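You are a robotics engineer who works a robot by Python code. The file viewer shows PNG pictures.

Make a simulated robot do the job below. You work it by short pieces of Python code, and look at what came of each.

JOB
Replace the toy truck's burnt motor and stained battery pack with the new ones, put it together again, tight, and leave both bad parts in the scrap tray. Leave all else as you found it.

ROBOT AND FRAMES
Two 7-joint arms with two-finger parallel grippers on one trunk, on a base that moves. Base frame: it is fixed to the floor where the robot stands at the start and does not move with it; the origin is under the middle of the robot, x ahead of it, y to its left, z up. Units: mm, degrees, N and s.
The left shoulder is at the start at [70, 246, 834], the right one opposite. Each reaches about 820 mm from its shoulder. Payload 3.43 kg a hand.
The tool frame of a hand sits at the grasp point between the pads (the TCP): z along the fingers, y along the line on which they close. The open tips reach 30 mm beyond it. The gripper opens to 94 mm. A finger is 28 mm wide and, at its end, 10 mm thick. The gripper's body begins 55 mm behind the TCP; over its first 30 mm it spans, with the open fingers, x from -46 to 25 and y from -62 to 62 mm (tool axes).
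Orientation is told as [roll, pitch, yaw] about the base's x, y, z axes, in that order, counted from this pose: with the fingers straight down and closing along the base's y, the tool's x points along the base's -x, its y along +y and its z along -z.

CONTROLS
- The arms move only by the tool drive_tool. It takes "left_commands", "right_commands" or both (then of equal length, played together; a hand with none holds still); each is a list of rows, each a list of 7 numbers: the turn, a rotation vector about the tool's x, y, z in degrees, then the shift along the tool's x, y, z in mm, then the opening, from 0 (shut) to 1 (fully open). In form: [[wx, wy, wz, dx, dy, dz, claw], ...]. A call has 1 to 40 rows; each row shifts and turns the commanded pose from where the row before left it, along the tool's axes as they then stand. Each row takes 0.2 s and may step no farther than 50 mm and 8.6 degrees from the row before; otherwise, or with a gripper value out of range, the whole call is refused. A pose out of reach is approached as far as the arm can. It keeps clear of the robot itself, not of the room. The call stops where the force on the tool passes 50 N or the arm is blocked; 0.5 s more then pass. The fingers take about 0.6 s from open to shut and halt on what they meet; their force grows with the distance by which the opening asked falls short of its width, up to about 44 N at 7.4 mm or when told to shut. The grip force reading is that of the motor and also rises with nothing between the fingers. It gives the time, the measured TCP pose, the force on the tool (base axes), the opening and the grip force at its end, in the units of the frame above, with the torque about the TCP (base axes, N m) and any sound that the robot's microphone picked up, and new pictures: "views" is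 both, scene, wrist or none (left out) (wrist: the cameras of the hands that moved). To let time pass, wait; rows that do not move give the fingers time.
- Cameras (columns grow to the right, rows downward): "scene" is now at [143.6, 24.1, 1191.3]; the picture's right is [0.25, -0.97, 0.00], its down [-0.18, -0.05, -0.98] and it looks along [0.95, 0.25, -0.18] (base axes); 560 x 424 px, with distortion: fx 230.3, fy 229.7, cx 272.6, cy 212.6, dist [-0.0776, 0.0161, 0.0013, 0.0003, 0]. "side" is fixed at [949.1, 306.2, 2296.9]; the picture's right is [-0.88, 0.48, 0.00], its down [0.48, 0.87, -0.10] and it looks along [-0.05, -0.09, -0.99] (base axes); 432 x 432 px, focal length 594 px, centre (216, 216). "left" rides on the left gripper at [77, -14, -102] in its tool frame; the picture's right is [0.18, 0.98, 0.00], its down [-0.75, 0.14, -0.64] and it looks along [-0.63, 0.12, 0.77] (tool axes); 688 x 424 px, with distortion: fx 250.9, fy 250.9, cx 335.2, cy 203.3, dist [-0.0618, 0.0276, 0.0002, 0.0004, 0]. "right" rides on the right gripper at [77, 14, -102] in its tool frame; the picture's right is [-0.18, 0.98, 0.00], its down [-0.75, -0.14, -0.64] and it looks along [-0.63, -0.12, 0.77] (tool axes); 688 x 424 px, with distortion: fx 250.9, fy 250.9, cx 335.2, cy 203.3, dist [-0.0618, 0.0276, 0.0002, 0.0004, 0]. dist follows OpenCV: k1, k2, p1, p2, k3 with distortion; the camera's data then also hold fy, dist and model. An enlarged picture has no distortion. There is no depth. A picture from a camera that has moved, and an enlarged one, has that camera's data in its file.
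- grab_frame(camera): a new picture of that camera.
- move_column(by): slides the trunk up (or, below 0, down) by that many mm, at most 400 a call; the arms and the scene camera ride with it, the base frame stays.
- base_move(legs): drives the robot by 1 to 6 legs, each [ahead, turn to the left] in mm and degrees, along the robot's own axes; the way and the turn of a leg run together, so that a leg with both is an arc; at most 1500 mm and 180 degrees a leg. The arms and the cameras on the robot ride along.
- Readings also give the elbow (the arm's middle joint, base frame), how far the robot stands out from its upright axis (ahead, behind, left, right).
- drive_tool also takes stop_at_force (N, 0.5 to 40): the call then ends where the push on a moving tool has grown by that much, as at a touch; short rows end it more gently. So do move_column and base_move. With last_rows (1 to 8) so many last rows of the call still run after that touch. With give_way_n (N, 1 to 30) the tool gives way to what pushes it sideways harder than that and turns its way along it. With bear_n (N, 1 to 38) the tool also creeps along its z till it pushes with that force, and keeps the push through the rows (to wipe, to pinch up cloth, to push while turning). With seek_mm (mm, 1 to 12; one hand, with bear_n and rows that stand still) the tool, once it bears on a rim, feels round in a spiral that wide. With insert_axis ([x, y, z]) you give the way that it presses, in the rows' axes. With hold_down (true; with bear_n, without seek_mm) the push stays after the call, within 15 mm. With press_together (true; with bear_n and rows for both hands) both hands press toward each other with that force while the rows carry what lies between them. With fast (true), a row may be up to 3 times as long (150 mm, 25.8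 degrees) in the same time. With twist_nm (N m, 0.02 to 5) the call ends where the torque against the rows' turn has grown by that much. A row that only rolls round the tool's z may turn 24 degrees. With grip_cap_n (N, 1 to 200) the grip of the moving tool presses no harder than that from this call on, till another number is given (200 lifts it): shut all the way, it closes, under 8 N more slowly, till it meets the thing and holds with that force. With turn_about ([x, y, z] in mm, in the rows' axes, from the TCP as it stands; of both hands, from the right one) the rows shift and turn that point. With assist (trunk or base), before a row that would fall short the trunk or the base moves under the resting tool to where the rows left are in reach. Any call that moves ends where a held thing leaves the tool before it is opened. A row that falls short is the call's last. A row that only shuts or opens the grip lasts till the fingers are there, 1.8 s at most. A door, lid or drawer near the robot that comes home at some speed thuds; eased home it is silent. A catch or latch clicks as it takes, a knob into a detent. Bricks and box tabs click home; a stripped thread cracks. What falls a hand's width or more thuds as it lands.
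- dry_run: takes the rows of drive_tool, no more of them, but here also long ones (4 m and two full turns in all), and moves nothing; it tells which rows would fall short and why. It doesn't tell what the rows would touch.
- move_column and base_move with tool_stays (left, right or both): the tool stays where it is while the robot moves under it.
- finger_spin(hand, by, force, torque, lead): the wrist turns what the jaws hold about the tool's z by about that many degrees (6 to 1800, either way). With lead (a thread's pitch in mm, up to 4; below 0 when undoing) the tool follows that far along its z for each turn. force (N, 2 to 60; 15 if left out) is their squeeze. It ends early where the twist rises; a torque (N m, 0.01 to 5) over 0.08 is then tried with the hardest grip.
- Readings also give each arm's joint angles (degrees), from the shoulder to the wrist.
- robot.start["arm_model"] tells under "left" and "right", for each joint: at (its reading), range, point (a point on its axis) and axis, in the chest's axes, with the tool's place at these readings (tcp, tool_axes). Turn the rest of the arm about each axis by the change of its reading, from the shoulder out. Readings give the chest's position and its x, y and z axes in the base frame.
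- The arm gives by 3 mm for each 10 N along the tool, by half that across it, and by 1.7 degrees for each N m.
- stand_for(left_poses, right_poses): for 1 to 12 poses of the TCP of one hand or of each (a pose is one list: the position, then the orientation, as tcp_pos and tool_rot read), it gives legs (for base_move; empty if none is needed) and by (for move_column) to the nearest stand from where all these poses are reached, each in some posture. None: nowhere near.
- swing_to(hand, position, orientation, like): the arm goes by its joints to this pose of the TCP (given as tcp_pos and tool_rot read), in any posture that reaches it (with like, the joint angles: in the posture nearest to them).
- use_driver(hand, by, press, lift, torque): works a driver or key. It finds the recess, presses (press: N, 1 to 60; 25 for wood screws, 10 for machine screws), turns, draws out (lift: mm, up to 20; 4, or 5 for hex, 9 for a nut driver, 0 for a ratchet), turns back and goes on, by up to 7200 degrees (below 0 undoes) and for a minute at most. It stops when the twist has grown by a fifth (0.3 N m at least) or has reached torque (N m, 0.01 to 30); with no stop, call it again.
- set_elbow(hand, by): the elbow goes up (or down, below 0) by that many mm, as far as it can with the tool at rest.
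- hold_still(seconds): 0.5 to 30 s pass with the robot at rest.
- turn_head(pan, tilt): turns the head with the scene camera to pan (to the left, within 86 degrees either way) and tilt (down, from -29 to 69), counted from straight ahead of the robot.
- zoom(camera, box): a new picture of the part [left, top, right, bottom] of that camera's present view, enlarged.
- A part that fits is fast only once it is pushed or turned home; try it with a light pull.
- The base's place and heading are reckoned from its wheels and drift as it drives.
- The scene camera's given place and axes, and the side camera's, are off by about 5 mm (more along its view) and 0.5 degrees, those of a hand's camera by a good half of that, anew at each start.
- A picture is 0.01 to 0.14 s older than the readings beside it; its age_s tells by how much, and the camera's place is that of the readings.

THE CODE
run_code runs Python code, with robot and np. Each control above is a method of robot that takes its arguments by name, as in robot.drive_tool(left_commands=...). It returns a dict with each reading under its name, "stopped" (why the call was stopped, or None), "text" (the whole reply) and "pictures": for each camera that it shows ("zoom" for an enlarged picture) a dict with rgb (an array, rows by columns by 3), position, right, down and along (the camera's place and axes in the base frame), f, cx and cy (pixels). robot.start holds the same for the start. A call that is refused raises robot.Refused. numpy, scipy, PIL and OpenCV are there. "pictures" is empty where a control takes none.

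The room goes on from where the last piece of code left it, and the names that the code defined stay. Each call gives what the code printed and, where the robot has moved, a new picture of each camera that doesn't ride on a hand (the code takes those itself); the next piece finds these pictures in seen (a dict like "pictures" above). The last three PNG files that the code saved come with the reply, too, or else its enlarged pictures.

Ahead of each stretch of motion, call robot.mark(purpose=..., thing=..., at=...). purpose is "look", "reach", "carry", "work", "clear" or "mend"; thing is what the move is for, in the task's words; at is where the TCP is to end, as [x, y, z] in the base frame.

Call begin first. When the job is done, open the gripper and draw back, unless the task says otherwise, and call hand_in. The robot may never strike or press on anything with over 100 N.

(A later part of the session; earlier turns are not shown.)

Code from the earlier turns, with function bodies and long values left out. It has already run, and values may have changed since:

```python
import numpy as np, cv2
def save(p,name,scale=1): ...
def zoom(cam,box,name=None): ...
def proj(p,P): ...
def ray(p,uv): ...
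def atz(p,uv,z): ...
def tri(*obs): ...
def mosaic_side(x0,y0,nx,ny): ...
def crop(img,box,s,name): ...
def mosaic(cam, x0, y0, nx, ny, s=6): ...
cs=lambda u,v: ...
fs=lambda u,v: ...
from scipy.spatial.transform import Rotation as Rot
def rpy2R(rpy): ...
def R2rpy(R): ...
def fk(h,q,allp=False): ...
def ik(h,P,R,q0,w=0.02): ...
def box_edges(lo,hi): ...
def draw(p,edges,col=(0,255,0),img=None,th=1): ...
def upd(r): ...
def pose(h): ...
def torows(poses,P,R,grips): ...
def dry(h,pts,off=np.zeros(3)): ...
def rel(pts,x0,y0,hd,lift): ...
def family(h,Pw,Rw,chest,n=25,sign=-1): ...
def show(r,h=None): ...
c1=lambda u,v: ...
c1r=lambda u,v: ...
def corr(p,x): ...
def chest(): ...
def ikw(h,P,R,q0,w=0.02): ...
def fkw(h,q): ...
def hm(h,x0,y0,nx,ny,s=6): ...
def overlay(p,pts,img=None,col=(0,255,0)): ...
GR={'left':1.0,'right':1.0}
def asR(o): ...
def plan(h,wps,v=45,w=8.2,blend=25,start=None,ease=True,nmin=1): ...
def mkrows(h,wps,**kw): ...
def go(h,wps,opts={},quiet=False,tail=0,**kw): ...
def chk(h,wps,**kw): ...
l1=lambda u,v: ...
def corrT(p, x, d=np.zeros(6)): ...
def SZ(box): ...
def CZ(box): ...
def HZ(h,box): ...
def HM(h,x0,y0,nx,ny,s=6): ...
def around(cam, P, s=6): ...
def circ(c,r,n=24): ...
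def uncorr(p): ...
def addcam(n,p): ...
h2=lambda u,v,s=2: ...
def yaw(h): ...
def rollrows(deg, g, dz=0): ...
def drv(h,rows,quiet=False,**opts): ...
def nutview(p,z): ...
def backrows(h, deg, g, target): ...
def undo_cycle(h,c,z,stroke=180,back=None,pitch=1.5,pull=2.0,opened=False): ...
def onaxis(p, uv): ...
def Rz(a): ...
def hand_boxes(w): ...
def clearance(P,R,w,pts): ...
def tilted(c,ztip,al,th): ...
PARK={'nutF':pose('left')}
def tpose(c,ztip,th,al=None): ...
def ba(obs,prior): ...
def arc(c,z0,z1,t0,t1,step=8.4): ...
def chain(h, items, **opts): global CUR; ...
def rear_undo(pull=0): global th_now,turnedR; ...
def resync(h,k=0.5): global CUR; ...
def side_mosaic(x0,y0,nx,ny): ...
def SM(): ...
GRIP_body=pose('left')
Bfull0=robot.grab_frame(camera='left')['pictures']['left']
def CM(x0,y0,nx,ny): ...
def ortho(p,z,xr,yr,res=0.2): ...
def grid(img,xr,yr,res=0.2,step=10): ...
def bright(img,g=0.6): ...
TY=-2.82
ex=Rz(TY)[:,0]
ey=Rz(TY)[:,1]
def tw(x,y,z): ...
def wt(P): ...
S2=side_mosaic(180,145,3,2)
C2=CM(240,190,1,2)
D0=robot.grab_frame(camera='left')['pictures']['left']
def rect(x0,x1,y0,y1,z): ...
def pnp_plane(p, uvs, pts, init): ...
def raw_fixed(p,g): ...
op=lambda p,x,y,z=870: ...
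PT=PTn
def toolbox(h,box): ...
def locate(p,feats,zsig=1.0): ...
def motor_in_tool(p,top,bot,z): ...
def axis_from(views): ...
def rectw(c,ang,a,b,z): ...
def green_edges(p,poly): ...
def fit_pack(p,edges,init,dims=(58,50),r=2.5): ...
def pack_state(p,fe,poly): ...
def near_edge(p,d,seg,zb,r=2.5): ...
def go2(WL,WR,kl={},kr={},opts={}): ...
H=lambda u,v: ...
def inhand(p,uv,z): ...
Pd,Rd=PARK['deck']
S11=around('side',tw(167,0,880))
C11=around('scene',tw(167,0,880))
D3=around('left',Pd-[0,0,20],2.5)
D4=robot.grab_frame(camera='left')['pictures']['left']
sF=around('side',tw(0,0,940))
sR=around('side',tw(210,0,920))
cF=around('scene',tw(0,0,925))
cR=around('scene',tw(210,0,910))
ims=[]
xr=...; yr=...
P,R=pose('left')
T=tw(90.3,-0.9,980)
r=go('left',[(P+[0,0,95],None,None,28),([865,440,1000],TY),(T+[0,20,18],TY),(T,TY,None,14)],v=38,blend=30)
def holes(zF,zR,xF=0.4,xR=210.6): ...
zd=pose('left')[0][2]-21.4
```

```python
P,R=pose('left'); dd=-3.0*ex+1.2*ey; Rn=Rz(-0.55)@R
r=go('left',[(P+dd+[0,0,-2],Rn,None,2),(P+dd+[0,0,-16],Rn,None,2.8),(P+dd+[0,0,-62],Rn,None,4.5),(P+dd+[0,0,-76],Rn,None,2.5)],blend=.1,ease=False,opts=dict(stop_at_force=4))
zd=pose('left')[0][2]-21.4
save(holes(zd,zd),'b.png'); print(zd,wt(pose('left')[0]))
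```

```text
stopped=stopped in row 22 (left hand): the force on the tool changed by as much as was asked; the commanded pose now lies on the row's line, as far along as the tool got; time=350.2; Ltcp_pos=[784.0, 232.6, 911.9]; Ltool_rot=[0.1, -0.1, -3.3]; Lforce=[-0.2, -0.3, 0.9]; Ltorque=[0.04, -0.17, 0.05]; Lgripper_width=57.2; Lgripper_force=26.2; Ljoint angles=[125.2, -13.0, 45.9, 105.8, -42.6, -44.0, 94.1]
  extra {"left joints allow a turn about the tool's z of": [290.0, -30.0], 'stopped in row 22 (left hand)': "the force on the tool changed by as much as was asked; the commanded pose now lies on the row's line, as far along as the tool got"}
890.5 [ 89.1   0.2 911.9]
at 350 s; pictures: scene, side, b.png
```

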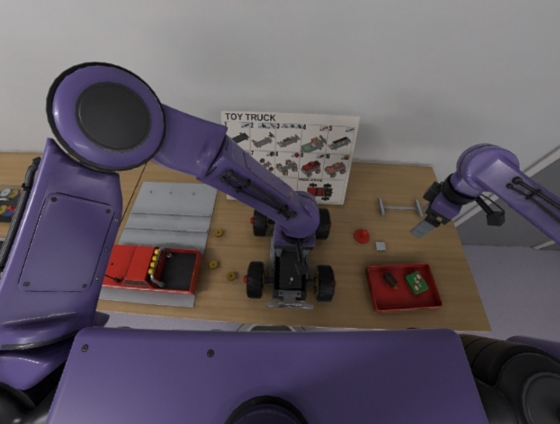

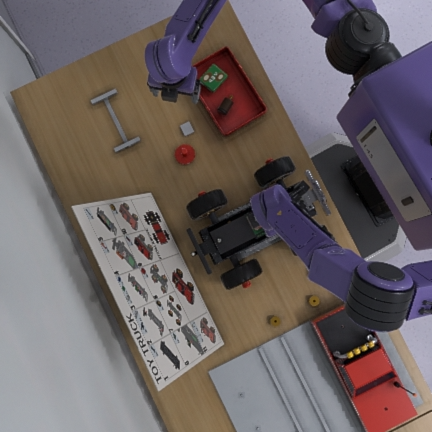

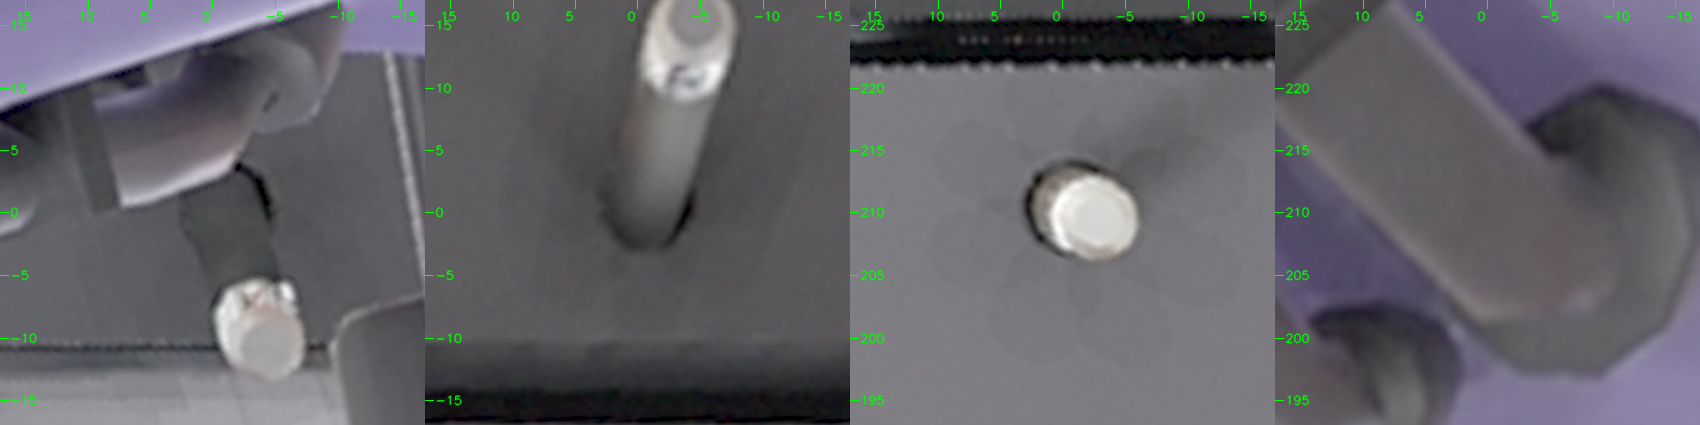

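```python
robot.mark(purpose='clear',thing='deck',at=[784,232,965])
r=drv('left',[[0,0,0,0,0,0,70/94]],quiet=True); print(r.get('heard'),r['left_force'])
P,R=pose('left'); Pb,Rb=PARK['body']; print(Pb,R2rpy(Rb))
robot.mark(purpose='reach',thing='truck body',at=[float(x) for x in Pb])
r=go('left',[(P+[0,2,58],None,70,25),([800,400,985],TY-45,40),(Pb+[0,-22,90],TY-88,22),(Pb+[0,-3,48],TY-90,22,28),(Pb+[0,-1,32],TY-90,22,16)],blend=30)
B2=around('left',Pb-[0,0,10],3)
wd=Rz(TY-90)[:,0]; wn=Rz(TY-90)[:,1]; Wt=np.array([Pb[0],Pb[1],Pb[2]-8.7])
save(draw(dict(B2,rgb=bright(B2['rgb'],.8)),[(Wt+wn*k-wd*100,Wt+wn*k+wd*56.8) for k in(-1.3,1.3)]+circ(Wt,2)+circ(Pb+wd*-37.5+wn*-29.2+[0,0,50.8],6.7)),'a.png',1.7)
S12=side_mosaic(180,145,3,2); C12=CM(240,190,1,2)
xr,yr=(-40,250),(-50,50)
save(np.hstack([grid(bright(ortho(p,890.6,xr,yr,.3)),xr,yr,.3) for p in (S2,S12,C2,C12)]),'b.png')
```

```text
None [0.5, 1.2, 0.1]
[803.6 560.6 862.1] [ -0.1   0.  -93. ]
stopped=None; time=354.8; Ltcp_pos=[804.7, 559.6, 895.2]; Ltool_rot=[-0.1, -0.2, -92.7]; Lforce=[-0.3, -0.1, -0.5]; Ltorque=[-0.03, 0.02, -0.01]; Lgripper_width=22.8; Lgripper_force=0.1; Ljoint angles=[125.4, 61.1, 26.2, 128.6, -79.2, -64.5, -15.2]
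  extra {"left joints allow a turn about the tool's z of": [160.0, -190.0]}
at 355 s; pictures: scene, side, a.png, b.png
```

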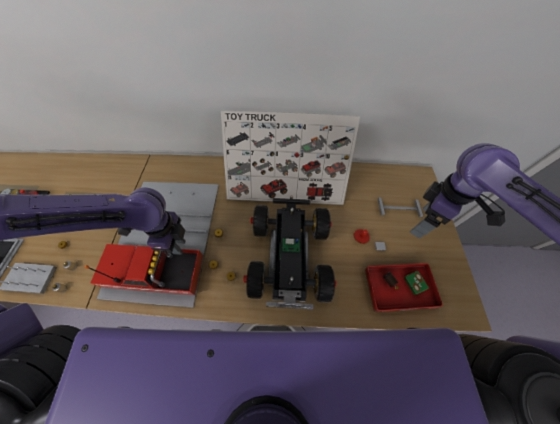

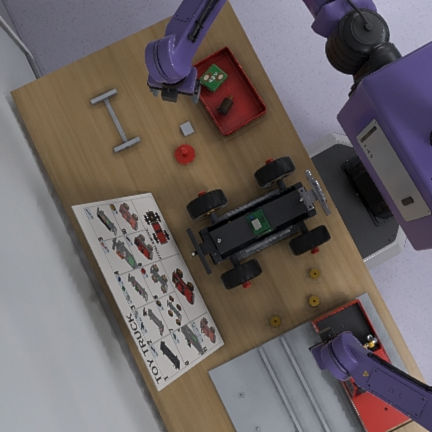

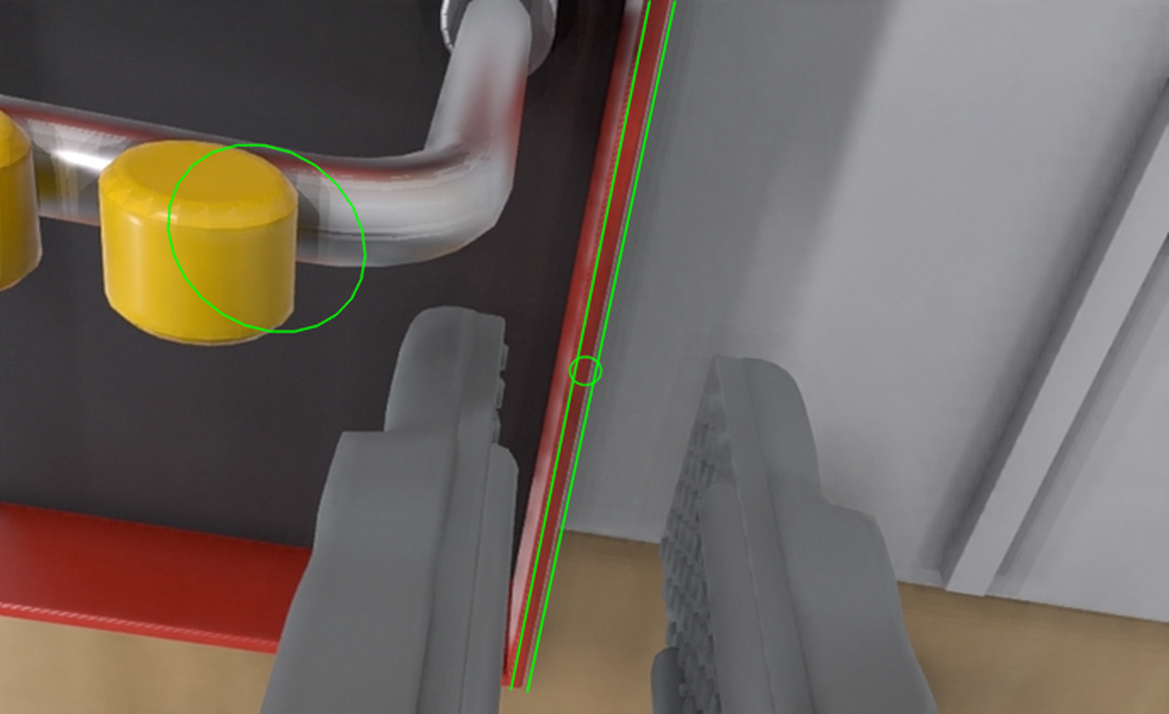

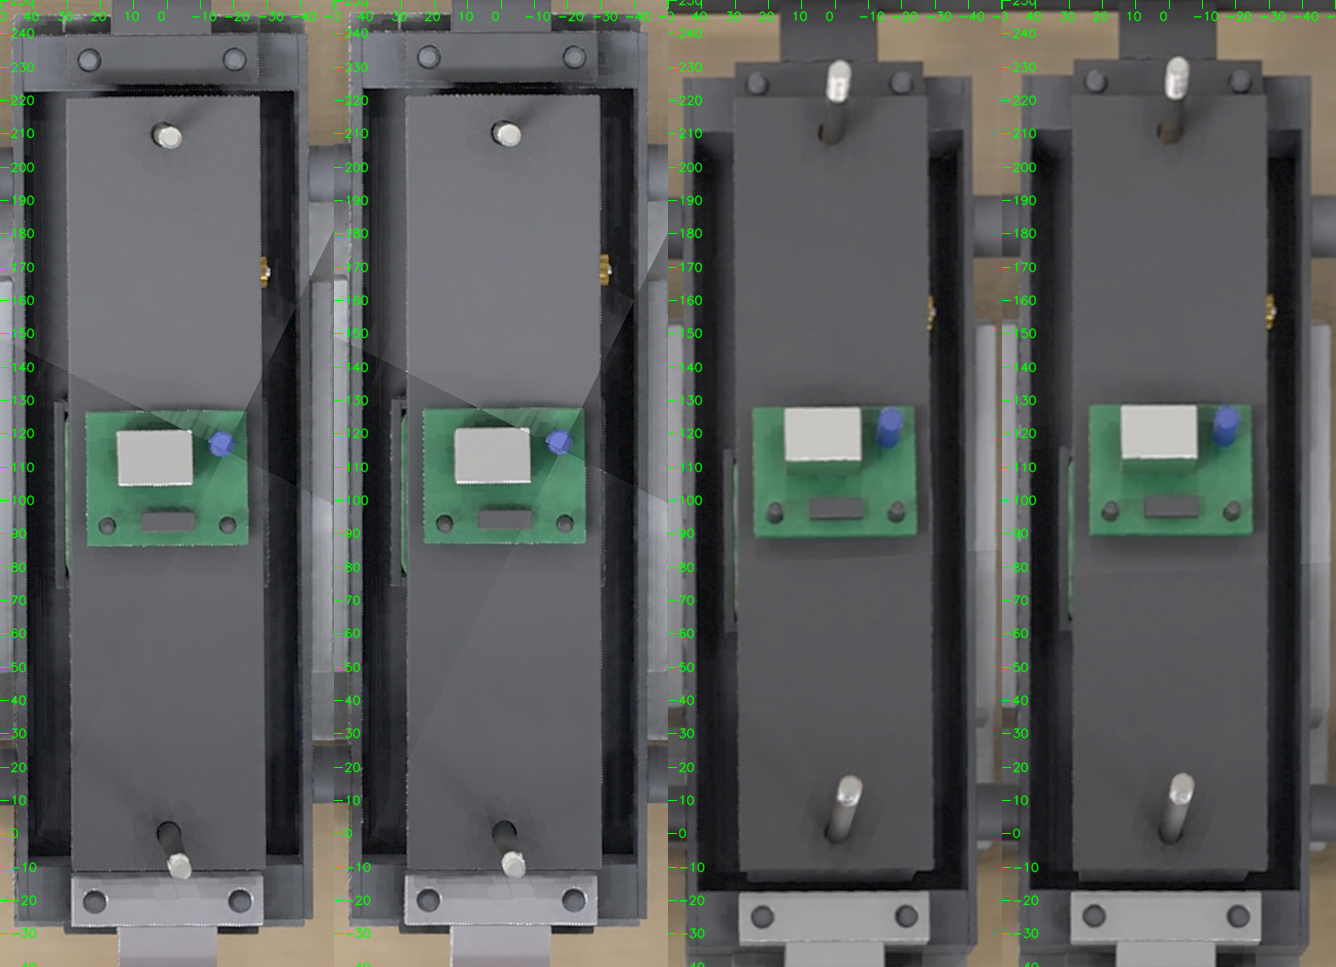

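```python
T=Pb+[-0.2,-0.3,0.3]
r=go('left',[(T+[0,0,12],TY-90.1,18),(T,TY-90.1,16,6)],v=10,blend=3,opts=dict(stop_at_force=5))
r=drv('left',[[0,0,0,0,0,0,0]]*2)
Bfull4=robot.grab_frame(camera='left')['pictures']['left']
P,R=pose('left'); Pg,Rg=GRIP_body; print(Pg,R2rpy(Rg))
HB=Pg+0.5*ex-0.7*ey; HB[2]=1016
robot.mark(purpose='carry',thing='truck body',at=[float(x) for x in Pg])
WB=[(P+[0,0,55],None,0,16),([850,545,990],TY-78,0),([895,400,1030],TY-28,0),(HB+[0,10,14],TY-2,0),(HB,TY,0,12)]
t=chk('left',WB,v=32,w=6.5,blend=22); print(t)
if 'every row' in t:
    r=go('left',WB,v=32,w=6.5,blend=22)
    Bfull5=robot.grab_frame(camera='left')['pictures']['left']
    dz=pose('left')[0][2]-946.4
    save(holes(937.7+dz,913+dz),'b.png'); print(dz,wt(pose('left')[0]))
    save(np.hstack([Bfull0['rgb'][:260,:420],Bfull4['rgb'][:260,:420],Bfull5['rgb'][:260,:420]]),'a.png',1.4)
```

```text
stopped=None; time=356.9; Ltcp_pos=[803.4, 560.2, 862.7]; Ltool_rot=[0.3, 0.3, -93.2]; Lforce=[-0.6, -0.1, -0.5]; Ltorque=[0.01, 0.0, 0.01]; Lgripper_width=16.7; Lgripper_force=0.0; Ljoint angles=[119.1, 58.0, 26.2, 126.0, -85.7, -58.9, -13.8]
  extra {"left joints allow a turn about the tool's z of": [150.0, -330.0]}
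stopped=None; time=357.6; Ltcp_pos=[803.4, 560.1, 862.7]; Ltool_rot=[0.2, 0.3, -93.2]; Lforce=[-0.4, -1.0, 0.1]; Ltorque=[-0.03, 0.06, 0.0]; Lgripper_width=2.4; Lgripper_force=44.5; Ljoint angles=[119.0, 57.9, 26.2, 126.0, -85.5, -59.0, -13.8]
  extra {'left_mean force': [0.16, 0.21, 0.01], 'right_mean force': [0.19, 0.18, -0.05], "left joints allow a turn about the tool's z of": [150.0, -330.0]}
[894.6 287.  946.4] [ 0.   0.1 -2.6]
every row is in reach
stopped=None; time=362.4; Ltcp_pos=[896.4, 284.4, 1018.6]; Ltool_rot=[0.0, -0.4, -2.7]; Lforce=[-0.3, 0.2, -0.6]; Ltorque=[0.06, -0.12, 0.01]; Lgripper_width=2.4; Lgripper_force=44.1; Ljoint angles=[132.9, 0.1, 43.0, 96.6, -23.2, -61.0, 72.7]
  extra {"left joints allow a turn about the tool's z of": [310.0, -80.0]}
72.20000000000005 [ 198.8   57.5 1018.6]
at 362 s; pictures: scene, side, b.png, a.png
```

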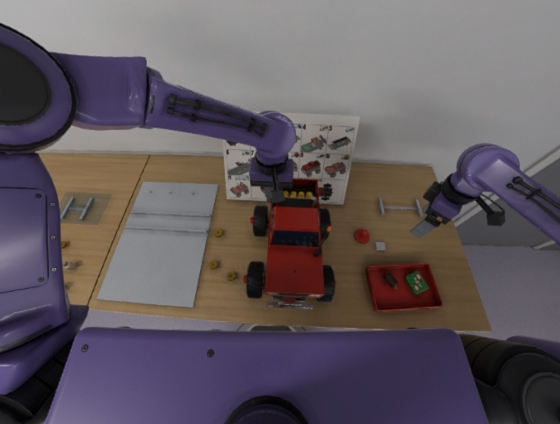

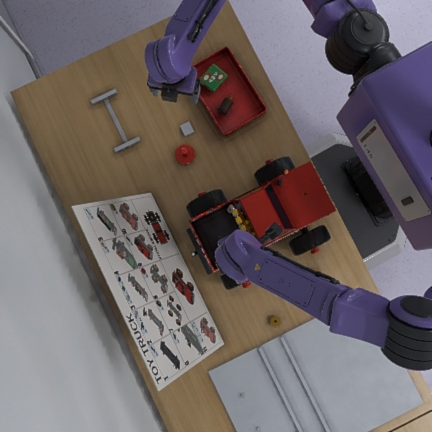

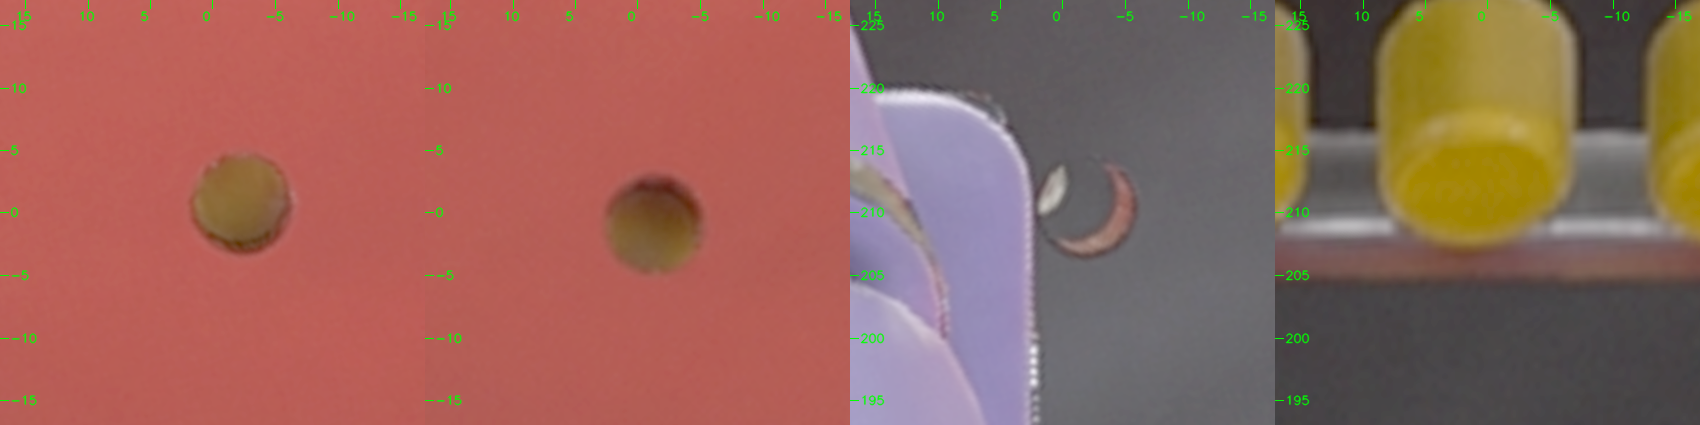

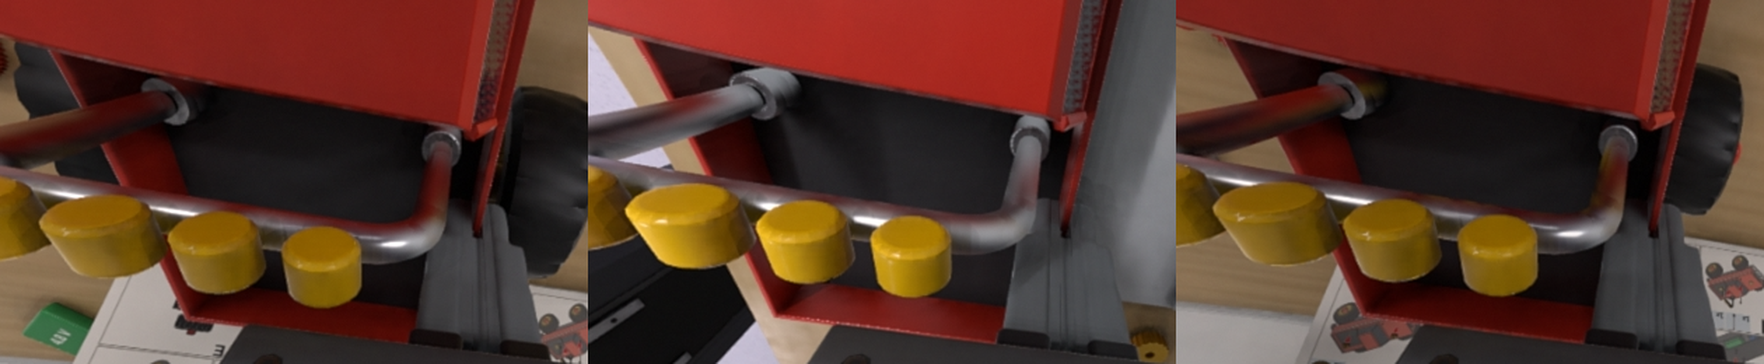

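```python
P,R=pose('left'); dd=0.2*ex+1.6*ey; Rn=Rot.from_rotvec(ey*np.radians(0.85)).as_matrix()@R
r=go('left',[(P+dd+[0,0,-3],Rn,0,2),(P+dd+[0,0,-20],Rn,0,3.2),(P+dd+[0,0,-52],Rn,0,4.5),(P+dd+[0,0,-80],Rn,0,2.5)],blend=.1,ease=False,opts=dict(stop_at_force=4))
dz=pose('left')[0][2]-946.4
save(holes(937.7+dz,913+dz),'b.png'); print(dz,wt(pose('left')[0]))
```

```text
stopped=stopped in row 9 (left hand): the force on the tool changed by as much as was asked; the commanded pose now lies on the row's line, as far along as the tool got; time=364.8; Ltcp_pos=[895.9, 287.4, 997.6]; Ltool_rot=[-0.3, 0.7, -2.5]; Lforce=[1.2, 0.3, -1.4]; Ltorque=[0.06, -0.1, 0.03]; Lgripper_width=2.4; Lgripper_force=43.7; Ljoint angles=[130.6, -0.5, 41.6, 96.1, -23.7, -59.0, 71.4]
  extra {"left joints allow a turn about the tool's z of": [300.0, -80.0], 'stopped in row 9 (left hand)': "the force on the tool changed by as much as was asked; the commanded pose now lies on the row's line, as far along as the tool got"}
51.200000000000045 [198.2  60.4 997.6]
at 365 s; pictures: scene, side, b.png
```

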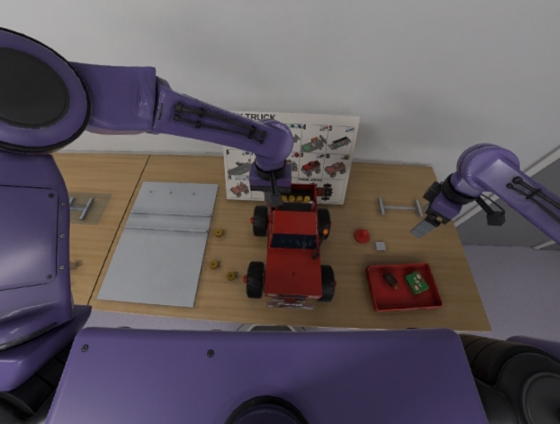

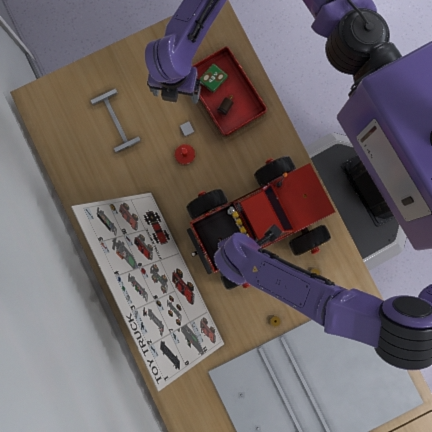

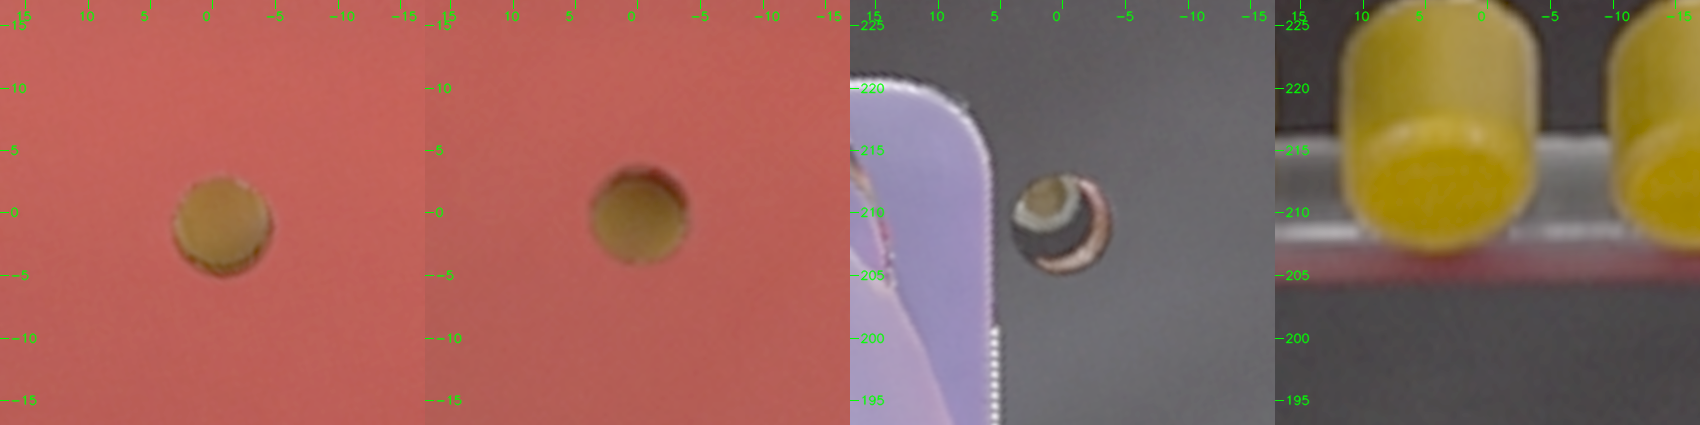

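```python
P,R=pose('left'); dd=1.4*ex-0.6*ey; Rn=Rot.from_rotvec(ey*np.radians(-0.3)).as_matrix()@R
r=go('left',[(P+dd+[0,0,0.5],Rn,0,0.8),(P+dd+[0,0,-12],Rn,0,2),(P+dd+[0,0,-34],Rn,0,4.5),(P+dd+[0,0,-59],Rn,0,2.5)],blend=.1,ease=False,opts=dict(stop_at_force=4))
dz=pose('left')[0][2]-946.4
save(holes(937.7+dz,913+dz),'b.png'); print(dz,wt(pose('left')[0]))
```

```text
stopped=stopped in row 24 (left hand): the force on the tool changed by as much as was asked; the commanded pose now lies on the row's line, as far along as the tool got; time=370.0; Ltcp_pos=[896.1, 287.4, 947.1]; Ltool_rot=[-0.2, 0.5, -3.1]; Lforce=[0.5, 1.0, -1.7]; Ltorque=[0.08, -0.14, -0.01]; Lgripper_width=2.4; Lgripper_force=44.0; Ljoint angles=[125.0, -4.4, 38.1, 94.0, -27.3, -52.4, 69.8]
  extra {"left joints allow a turn about the tool's z of": [280.0, -70.0], 'stopped in row 24 (left hand)': "the force on the tool changed by as much as was asked; the commanded pose now lies on the row's line, as far along as the tool got"}
0.7000000000000455 [198.4  60.4 947.1]
at 370 s; pictures: scene, side, b.png
```

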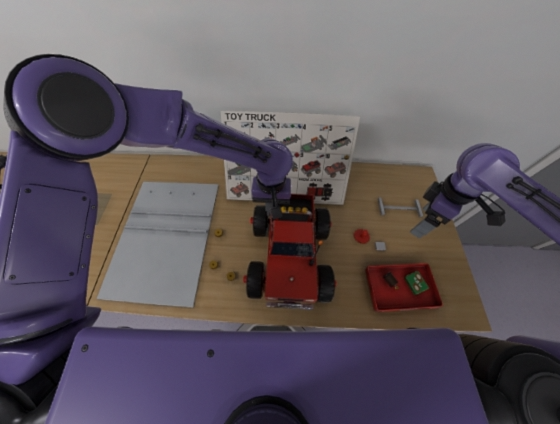

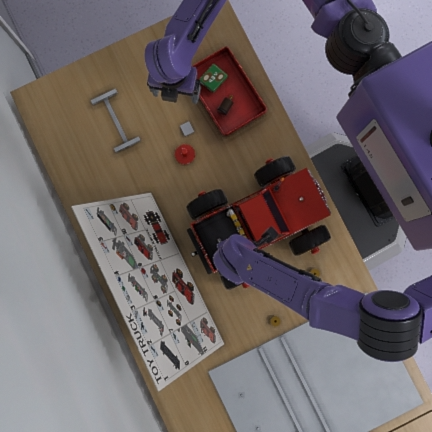

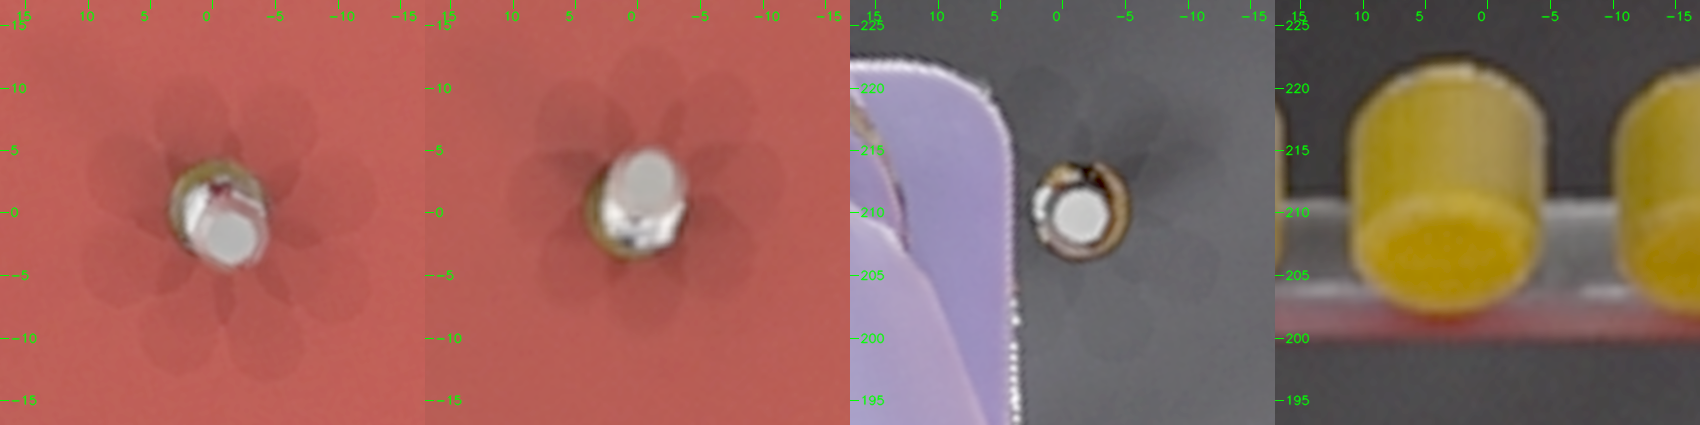

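```python
import inspect
print(PT)
print(PARK)
print(pose('left'), GR)
```

```text
{'nutF': array([695. , 236.7, 952.2]), 'nutR': array([904.8, 226.2, 927.4]), 'ant': array([ 734.3,  186.5, 1076.7]), 'antbase': array([734. , 186.2, 956.9]), 'hoodFR': array([647.5, 177.4, 937.7]), 'hoodFL': array([653.4, 300.3, 938.3]), 'bedRR': array([946.2, 162.2, 937. ]), 'bedRL': array([951.8, 285.6, 937.9]), 'floorRR': array([943. , 165.7, 913.4]), 'floorRL': array([948.3, 281.5, 912.9]), 'spare': array([734.2, 408. , 815.1]), 'gear': array([870.5, -15.8, 840.1]), 'lamp1': array([854.5, 201.6, 997.6]), 'lamp4': array([857.4, 255.7, 997.5]), 'batt': array([1131.8,  -98.4,  815.5]), 'block': array([834.1, -70.7, 808.4]), 'matFR': array([644.8, 510.2, 805.9]), 'matFL': array([659.5, 808. , 806.7]), 'matBR': array([1081.3,  488.4,  804.7]), 'pin1': array([1036.7,  575.7,  813.9]), 'pin2': array([1041. ,  663.4,  814.3]), 'rail1': array([883.2, 503.2, 813.9]), 'rail2': array([942.6, 499.7, 813.7]), 'motorback': array([823.1, 397.8, 823.3]), 'pinion': array([772.2, 405.2, 817.9]), 'roofFL': array([782. , 279.2, 979.4]), 'roofRL': array([834.1, 277.1, 980.4]), 'spotA': array([808. , 243.7, 871.2]), 'spotB': array([780.5, 219.2, 871.3]), 'pinF': array([839. , 229.5, 871.9]), 'pinR': array([884.2, 227.5, 871.9]), 'shaft': array([860.6, 195.3, 869.4]), 'studR': array([904.9, 226.6, 924.5])}
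{'nutF': (array([768.3, 466.2, 833.6]), array([[-0.7,  0.7, -0. ],
       [ 0.7,  0.7,  0. ],
       [ 0. ,  0. , -1. ]])), 'nutR': (array([882.4, 461.6, 834.1]), array([[-0.9, -0.1, -0.3],
       [-0.1,  1. , -0. ],
       [ 0.3,  0. , -0.9]])), 'body': (array([803.6, 560.6, 862.1]), array([[ 0.1,  1. , -0. ],
       [ 1. , -0.1,  0. ],
       [ 0. , -0. , -1. ]])), 'deck': (array([915.1, 535.8, 836.2]), array([[-1.,  0., -0.],
       [ 0.,  1., -0.],
       [-0., -0., -1.]]))}
(array([896.1, 287.4, 947.1]), array([[-1. ,  0.1, -0. ],
       [ 0.1,  1. , -0. ],
       [ 0. , -0. , -1. ]])) {'left': 0.0, 'right': 0.851063829787234}
at 370 s; pictures: none, as the robot has not moved
```

```python
np.set_printoptions(precision=2,suppress=True)
im=holes(937.7,913); save(im,'/tmp/a.png')
p=robot.grab_frame(camera='scene')['pictures']['scene']; save(p,'/tmp/b.png',2)
p=robot.grab_frame(camera='left')['pictures']['left']; save(p,'/tmp/c.png',2)
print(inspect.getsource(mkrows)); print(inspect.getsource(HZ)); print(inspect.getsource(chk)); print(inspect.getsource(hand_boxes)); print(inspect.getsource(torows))
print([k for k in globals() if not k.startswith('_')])
```

```text
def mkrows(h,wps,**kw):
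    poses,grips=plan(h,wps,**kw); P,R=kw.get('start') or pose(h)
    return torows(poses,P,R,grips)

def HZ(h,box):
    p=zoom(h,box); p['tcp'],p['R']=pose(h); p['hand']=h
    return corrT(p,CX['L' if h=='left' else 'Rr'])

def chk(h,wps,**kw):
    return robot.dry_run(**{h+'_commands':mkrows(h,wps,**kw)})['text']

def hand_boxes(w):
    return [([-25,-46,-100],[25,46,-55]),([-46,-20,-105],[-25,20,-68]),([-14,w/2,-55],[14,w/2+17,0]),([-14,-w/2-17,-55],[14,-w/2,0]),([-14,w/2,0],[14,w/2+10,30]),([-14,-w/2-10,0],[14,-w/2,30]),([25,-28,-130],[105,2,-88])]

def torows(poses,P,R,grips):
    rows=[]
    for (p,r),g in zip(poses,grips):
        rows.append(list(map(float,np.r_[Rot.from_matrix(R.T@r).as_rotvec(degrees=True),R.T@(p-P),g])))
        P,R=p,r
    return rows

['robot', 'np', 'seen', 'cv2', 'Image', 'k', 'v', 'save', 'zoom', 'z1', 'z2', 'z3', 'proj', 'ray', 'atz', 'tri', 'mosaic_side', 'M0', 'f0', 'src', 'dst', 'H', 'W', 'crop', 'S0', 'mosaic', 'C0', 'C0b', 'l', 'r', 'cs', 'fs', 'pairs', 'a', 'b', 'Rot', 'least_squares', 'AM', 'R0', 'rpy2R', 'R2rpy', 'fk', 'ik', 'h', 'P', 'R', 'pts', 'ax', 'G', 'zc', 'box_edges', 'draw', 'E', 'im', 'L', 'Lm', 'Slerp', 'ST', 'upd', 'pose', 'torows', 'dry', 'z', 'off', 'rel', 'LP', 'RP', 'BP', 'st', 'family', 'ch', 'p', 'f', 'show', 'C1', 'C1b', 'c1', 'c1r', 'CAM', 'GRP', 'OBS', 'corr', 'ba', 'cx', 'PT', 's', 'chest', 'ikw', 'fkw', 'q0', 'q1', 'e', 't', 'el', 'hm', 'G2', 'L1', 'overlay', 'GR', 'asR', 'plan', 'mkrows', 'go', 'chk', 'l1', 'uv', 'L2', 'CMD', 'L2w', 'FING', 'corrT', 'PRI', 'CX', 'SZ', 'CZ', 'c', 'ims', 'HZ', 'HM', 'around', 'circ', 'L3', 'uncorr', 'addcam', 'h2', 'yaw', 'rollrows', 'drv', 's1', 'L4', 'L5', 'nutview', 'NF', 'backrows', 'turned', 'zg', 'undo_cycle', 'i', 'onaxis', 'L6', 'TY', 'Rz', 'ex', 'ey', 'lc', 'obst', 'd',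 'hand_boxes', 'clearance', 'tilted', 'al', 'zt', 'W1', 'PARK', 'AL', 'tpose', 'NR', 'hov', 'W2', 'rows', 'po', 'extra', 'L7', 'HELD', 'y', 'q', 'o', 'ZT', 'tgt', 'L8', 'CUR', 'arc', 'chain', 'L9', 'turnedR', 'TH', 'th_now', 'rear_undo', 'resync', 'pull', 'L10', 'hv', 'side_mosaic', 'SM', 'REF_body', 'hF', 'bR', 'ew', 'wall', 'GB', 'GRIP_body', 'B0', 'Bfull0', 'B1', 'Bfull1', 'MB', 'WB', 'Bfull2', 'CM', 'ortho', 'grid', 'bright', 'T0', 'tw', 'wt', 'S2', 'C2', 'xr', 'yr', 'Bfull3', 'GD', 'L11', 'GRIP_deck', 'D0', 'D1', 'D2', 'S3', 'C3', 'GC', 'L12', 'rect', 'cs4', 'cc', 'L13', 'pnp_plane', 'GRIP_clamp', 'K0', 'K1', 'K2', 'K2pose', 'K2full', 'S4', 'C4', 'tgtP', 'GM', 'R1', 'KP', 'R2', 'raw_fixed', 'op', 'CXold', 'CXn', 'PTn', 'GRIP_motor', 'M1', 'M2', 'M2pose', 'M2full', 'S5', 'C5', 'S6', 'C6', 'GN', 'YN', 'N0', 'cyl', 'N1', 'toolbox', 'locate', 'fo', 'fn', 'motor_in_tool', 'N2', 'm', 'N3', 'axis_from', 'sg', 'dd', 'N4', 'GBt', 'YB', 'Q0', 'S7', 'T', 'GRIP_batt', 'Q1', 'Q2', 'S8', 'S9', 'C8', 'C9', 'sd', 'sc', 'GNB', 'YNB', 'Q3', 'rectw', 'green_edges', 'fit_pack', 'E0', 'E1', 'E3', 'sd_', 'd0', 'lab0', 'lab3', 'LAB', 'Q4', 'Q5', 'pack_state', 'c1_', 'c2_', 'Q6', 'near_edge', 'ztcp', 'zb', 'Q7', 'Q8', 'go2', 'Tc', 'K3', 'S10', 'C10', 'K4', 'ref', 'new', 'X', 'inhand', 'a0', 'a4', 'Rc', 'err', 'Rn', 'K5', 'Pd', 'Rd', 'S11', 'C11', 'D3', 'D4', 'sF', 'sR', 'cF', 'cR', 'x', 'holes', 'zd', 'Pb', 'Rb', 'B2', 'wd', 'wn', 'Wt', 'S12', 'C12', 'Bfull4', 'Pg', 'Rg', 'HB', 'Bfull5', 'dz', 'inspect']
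at 370 s; pictures: a.png, b.png, c.png
```

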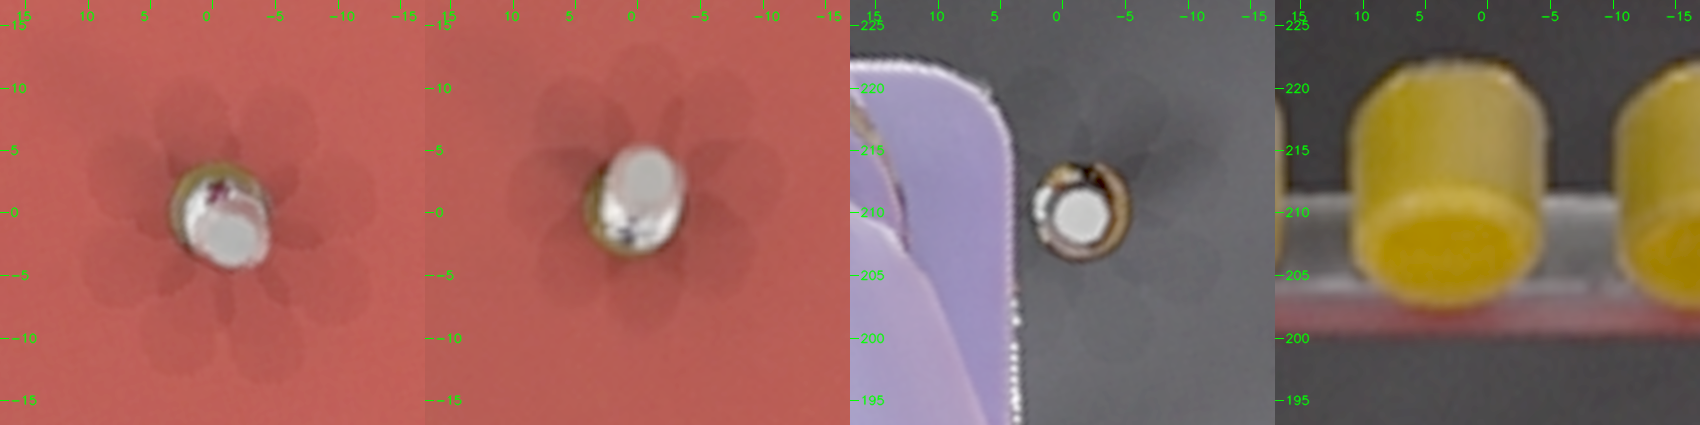

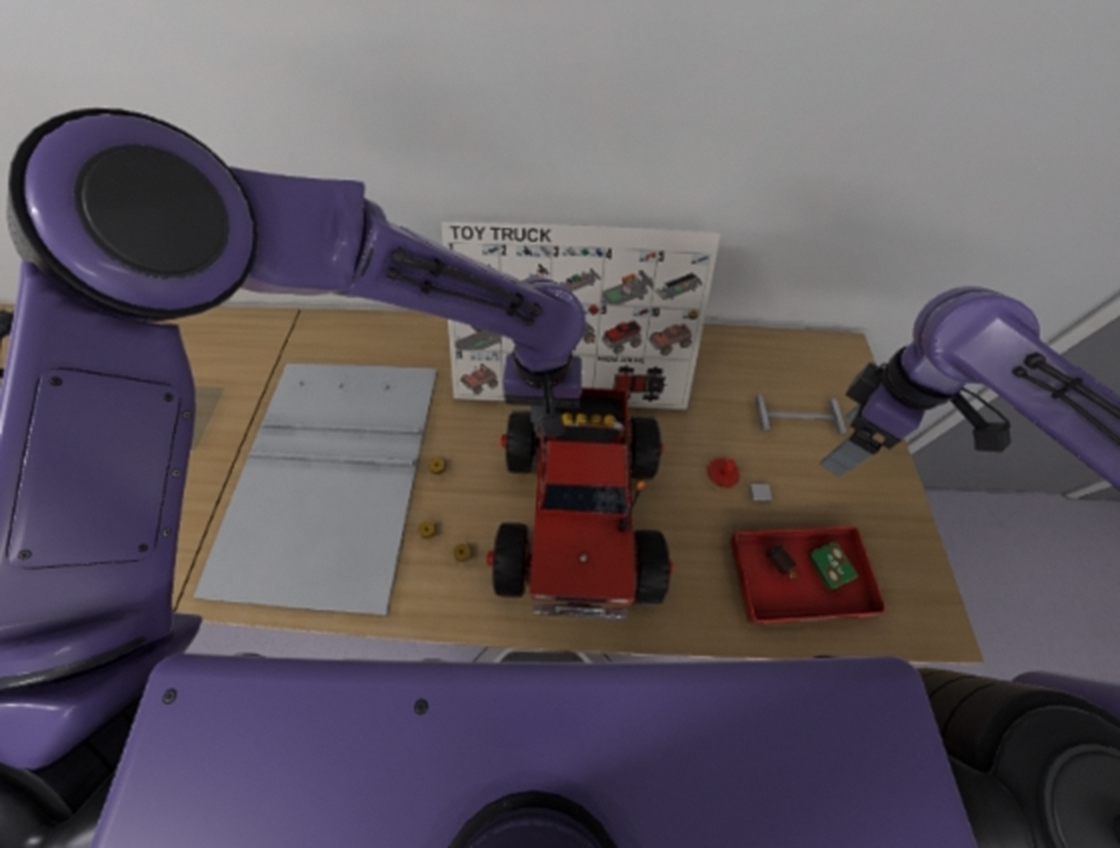

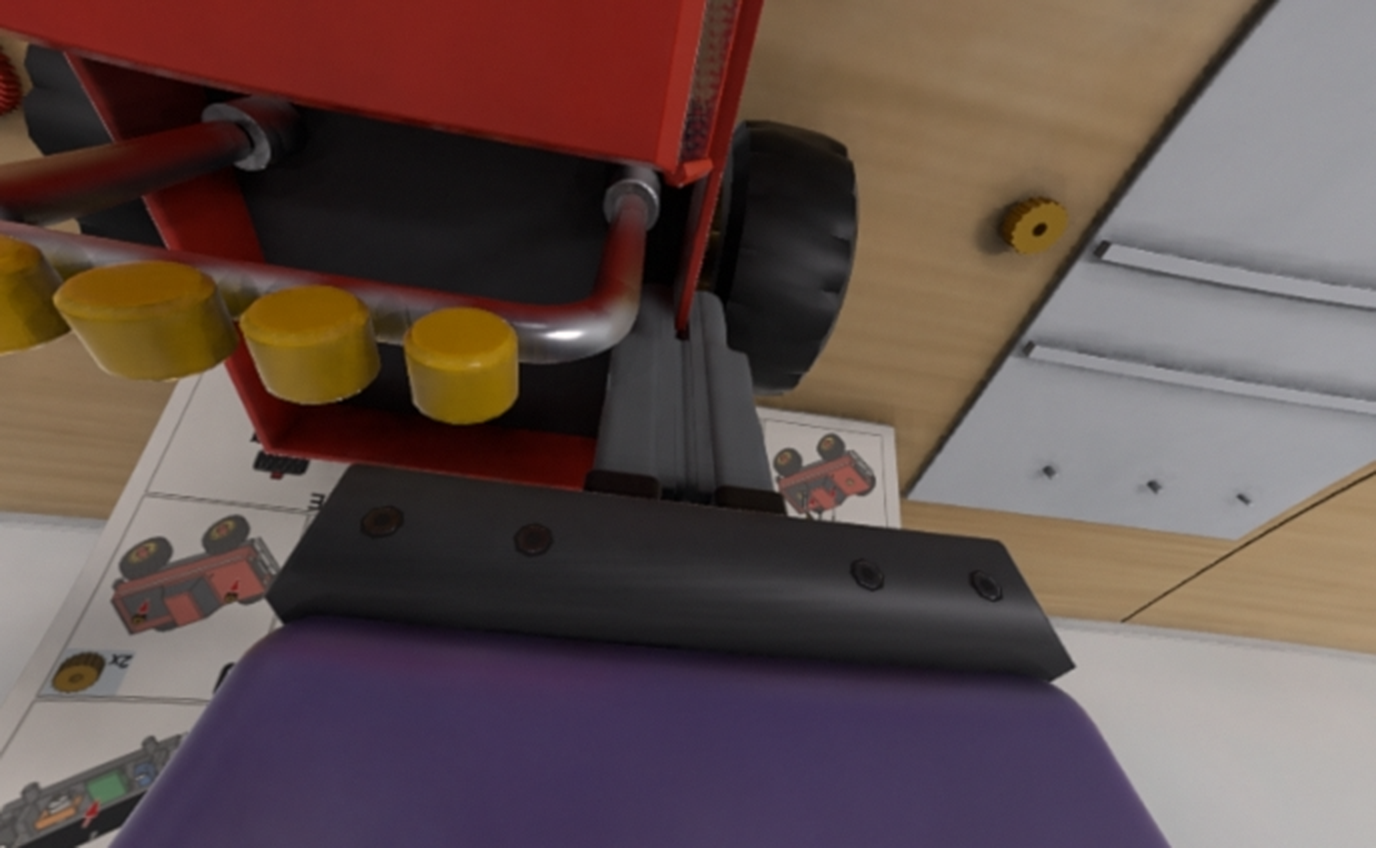

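```python
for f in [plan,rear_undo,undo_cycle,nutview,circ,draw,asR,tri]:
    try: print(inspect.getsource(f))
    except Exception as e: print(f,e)
ims=[]
for c in [(768.3,466.2),(875,460),(734.2,408)]:
    Pn=np.array([c[0],c[1],815.1]); t=wt(Pn); print(t)
    row=[]
    for cam in['side','scene']:
        p=around(cam,Pn); xr,yr=(t[0]-22,t[0]+22),(t[1]-22,t[1]+22)
        row.append(grid(bright(ortho(p,815.1,xr,yr,.1),.7),xr,yr,.1,5))
    ims.append(np.vstack(row))
save(np.hstack(ims),'/tmp/a.png')
```

```text
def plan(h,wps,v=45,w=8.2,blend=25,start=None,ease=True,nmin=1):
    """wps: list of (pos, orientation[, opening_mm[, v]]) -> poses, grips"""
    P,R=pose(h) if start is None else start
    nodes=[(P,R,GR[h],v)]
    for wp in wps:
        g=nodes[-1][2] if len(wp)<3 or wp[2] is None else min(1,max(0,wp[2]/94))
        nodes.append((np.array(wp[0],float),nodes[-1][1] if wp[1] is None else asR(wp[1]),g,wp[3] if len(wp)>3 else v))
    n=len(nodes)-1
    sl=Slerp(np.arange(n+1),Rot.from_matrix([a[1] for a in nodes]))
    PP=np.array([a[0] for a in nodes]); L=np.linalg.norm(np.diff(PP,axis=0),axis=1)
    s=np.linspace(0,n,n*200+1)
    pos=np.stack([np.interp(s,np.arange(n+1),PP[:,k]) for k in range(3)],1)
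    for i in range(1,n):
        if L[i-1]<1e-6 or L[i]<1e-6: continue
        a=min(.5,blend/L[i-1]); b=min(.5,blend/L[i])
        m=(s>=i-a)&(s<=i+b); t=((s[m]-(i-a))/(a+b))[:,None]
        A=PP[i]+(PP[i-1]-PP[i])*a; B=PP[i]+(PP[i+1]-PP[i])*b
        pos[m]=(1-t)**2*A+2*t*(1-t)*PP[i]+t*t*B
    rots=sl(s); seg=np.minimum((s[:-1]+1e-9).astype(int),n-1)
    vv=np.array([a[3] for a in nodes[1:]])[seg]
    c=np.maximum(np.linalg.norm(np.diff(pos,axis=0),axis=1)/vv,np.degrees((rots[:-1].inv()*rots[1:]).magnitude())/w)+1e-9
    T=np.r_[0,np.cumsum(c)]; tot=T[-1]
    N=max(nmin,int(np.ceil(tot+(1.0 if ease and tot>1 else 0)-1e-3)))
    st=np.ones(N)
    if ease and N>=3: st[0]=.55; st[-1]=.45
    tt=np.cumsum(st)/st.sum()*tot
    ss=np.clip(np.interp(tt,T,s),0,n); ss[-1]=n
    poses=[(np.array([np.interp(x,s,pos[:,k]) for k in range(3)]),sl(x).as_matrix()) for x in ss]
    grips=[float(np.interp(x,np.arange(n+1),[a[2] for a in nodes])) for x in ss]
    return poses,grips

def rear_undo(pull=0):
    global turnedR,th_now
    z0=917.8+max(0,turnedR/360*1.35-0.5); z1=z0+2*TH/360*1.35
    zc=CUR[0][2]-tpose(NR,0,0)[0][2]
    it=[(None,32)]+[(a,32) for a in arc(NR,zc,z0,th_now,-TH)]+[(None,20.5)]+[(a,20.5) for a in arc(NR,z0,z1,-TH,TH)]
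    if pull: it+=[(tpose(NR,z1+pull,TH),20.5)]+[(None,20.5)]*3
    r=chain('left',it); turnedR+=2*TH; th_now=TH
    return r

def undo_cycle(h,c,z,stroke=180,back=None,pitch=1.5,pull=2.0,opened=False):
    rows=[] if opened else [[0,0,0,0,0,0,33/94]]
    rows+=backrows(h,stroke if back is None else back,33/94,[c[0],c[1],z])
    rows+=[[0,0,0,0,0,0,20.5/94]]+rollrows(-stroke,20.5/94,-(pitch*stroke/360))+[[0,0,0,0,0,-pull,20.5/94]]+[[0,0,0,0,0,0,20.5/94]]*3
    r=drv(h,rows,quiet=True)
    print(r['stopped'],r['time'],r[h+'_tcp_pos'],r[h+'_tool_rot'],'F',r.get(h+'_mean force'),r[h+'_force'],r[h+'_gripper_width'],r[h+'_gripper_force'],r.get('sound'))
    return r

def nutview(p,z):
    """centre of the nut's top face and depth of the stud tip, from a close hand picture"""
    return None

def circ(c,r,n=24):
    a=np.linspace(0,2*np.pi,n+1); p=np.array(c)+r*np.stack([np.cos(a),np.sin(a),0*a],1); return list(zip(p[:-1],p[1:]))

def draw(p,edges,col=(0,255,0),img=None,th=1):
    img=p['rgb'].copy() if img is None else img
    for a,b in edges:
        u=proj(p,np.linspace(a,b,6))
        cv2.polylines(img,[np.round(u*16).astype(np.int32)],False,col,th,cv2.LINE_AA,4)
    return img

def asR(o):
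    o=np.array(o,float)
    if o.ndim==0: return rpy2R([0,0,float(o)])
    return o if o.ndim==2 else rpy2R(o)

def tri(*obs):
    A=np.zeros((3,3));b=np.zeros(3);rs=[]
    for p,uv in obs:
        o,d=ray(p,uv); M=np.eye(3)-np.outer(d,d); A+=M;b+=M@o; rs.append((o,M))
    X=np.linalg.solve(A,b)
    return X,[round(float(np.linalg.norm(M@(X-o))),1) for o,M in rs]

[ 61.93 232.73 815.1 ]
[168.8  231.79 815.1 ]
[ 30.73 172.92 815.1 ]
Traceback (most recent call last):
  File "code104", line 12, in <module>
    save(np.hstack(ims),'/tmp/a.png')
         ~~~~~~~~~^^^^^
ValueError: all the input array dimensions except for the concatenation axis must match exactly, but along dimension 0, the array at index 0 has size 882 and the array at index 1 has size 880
at 370 s; pictures: 675_zoom.png, 677_zoom.png, 679_zoom.png
```

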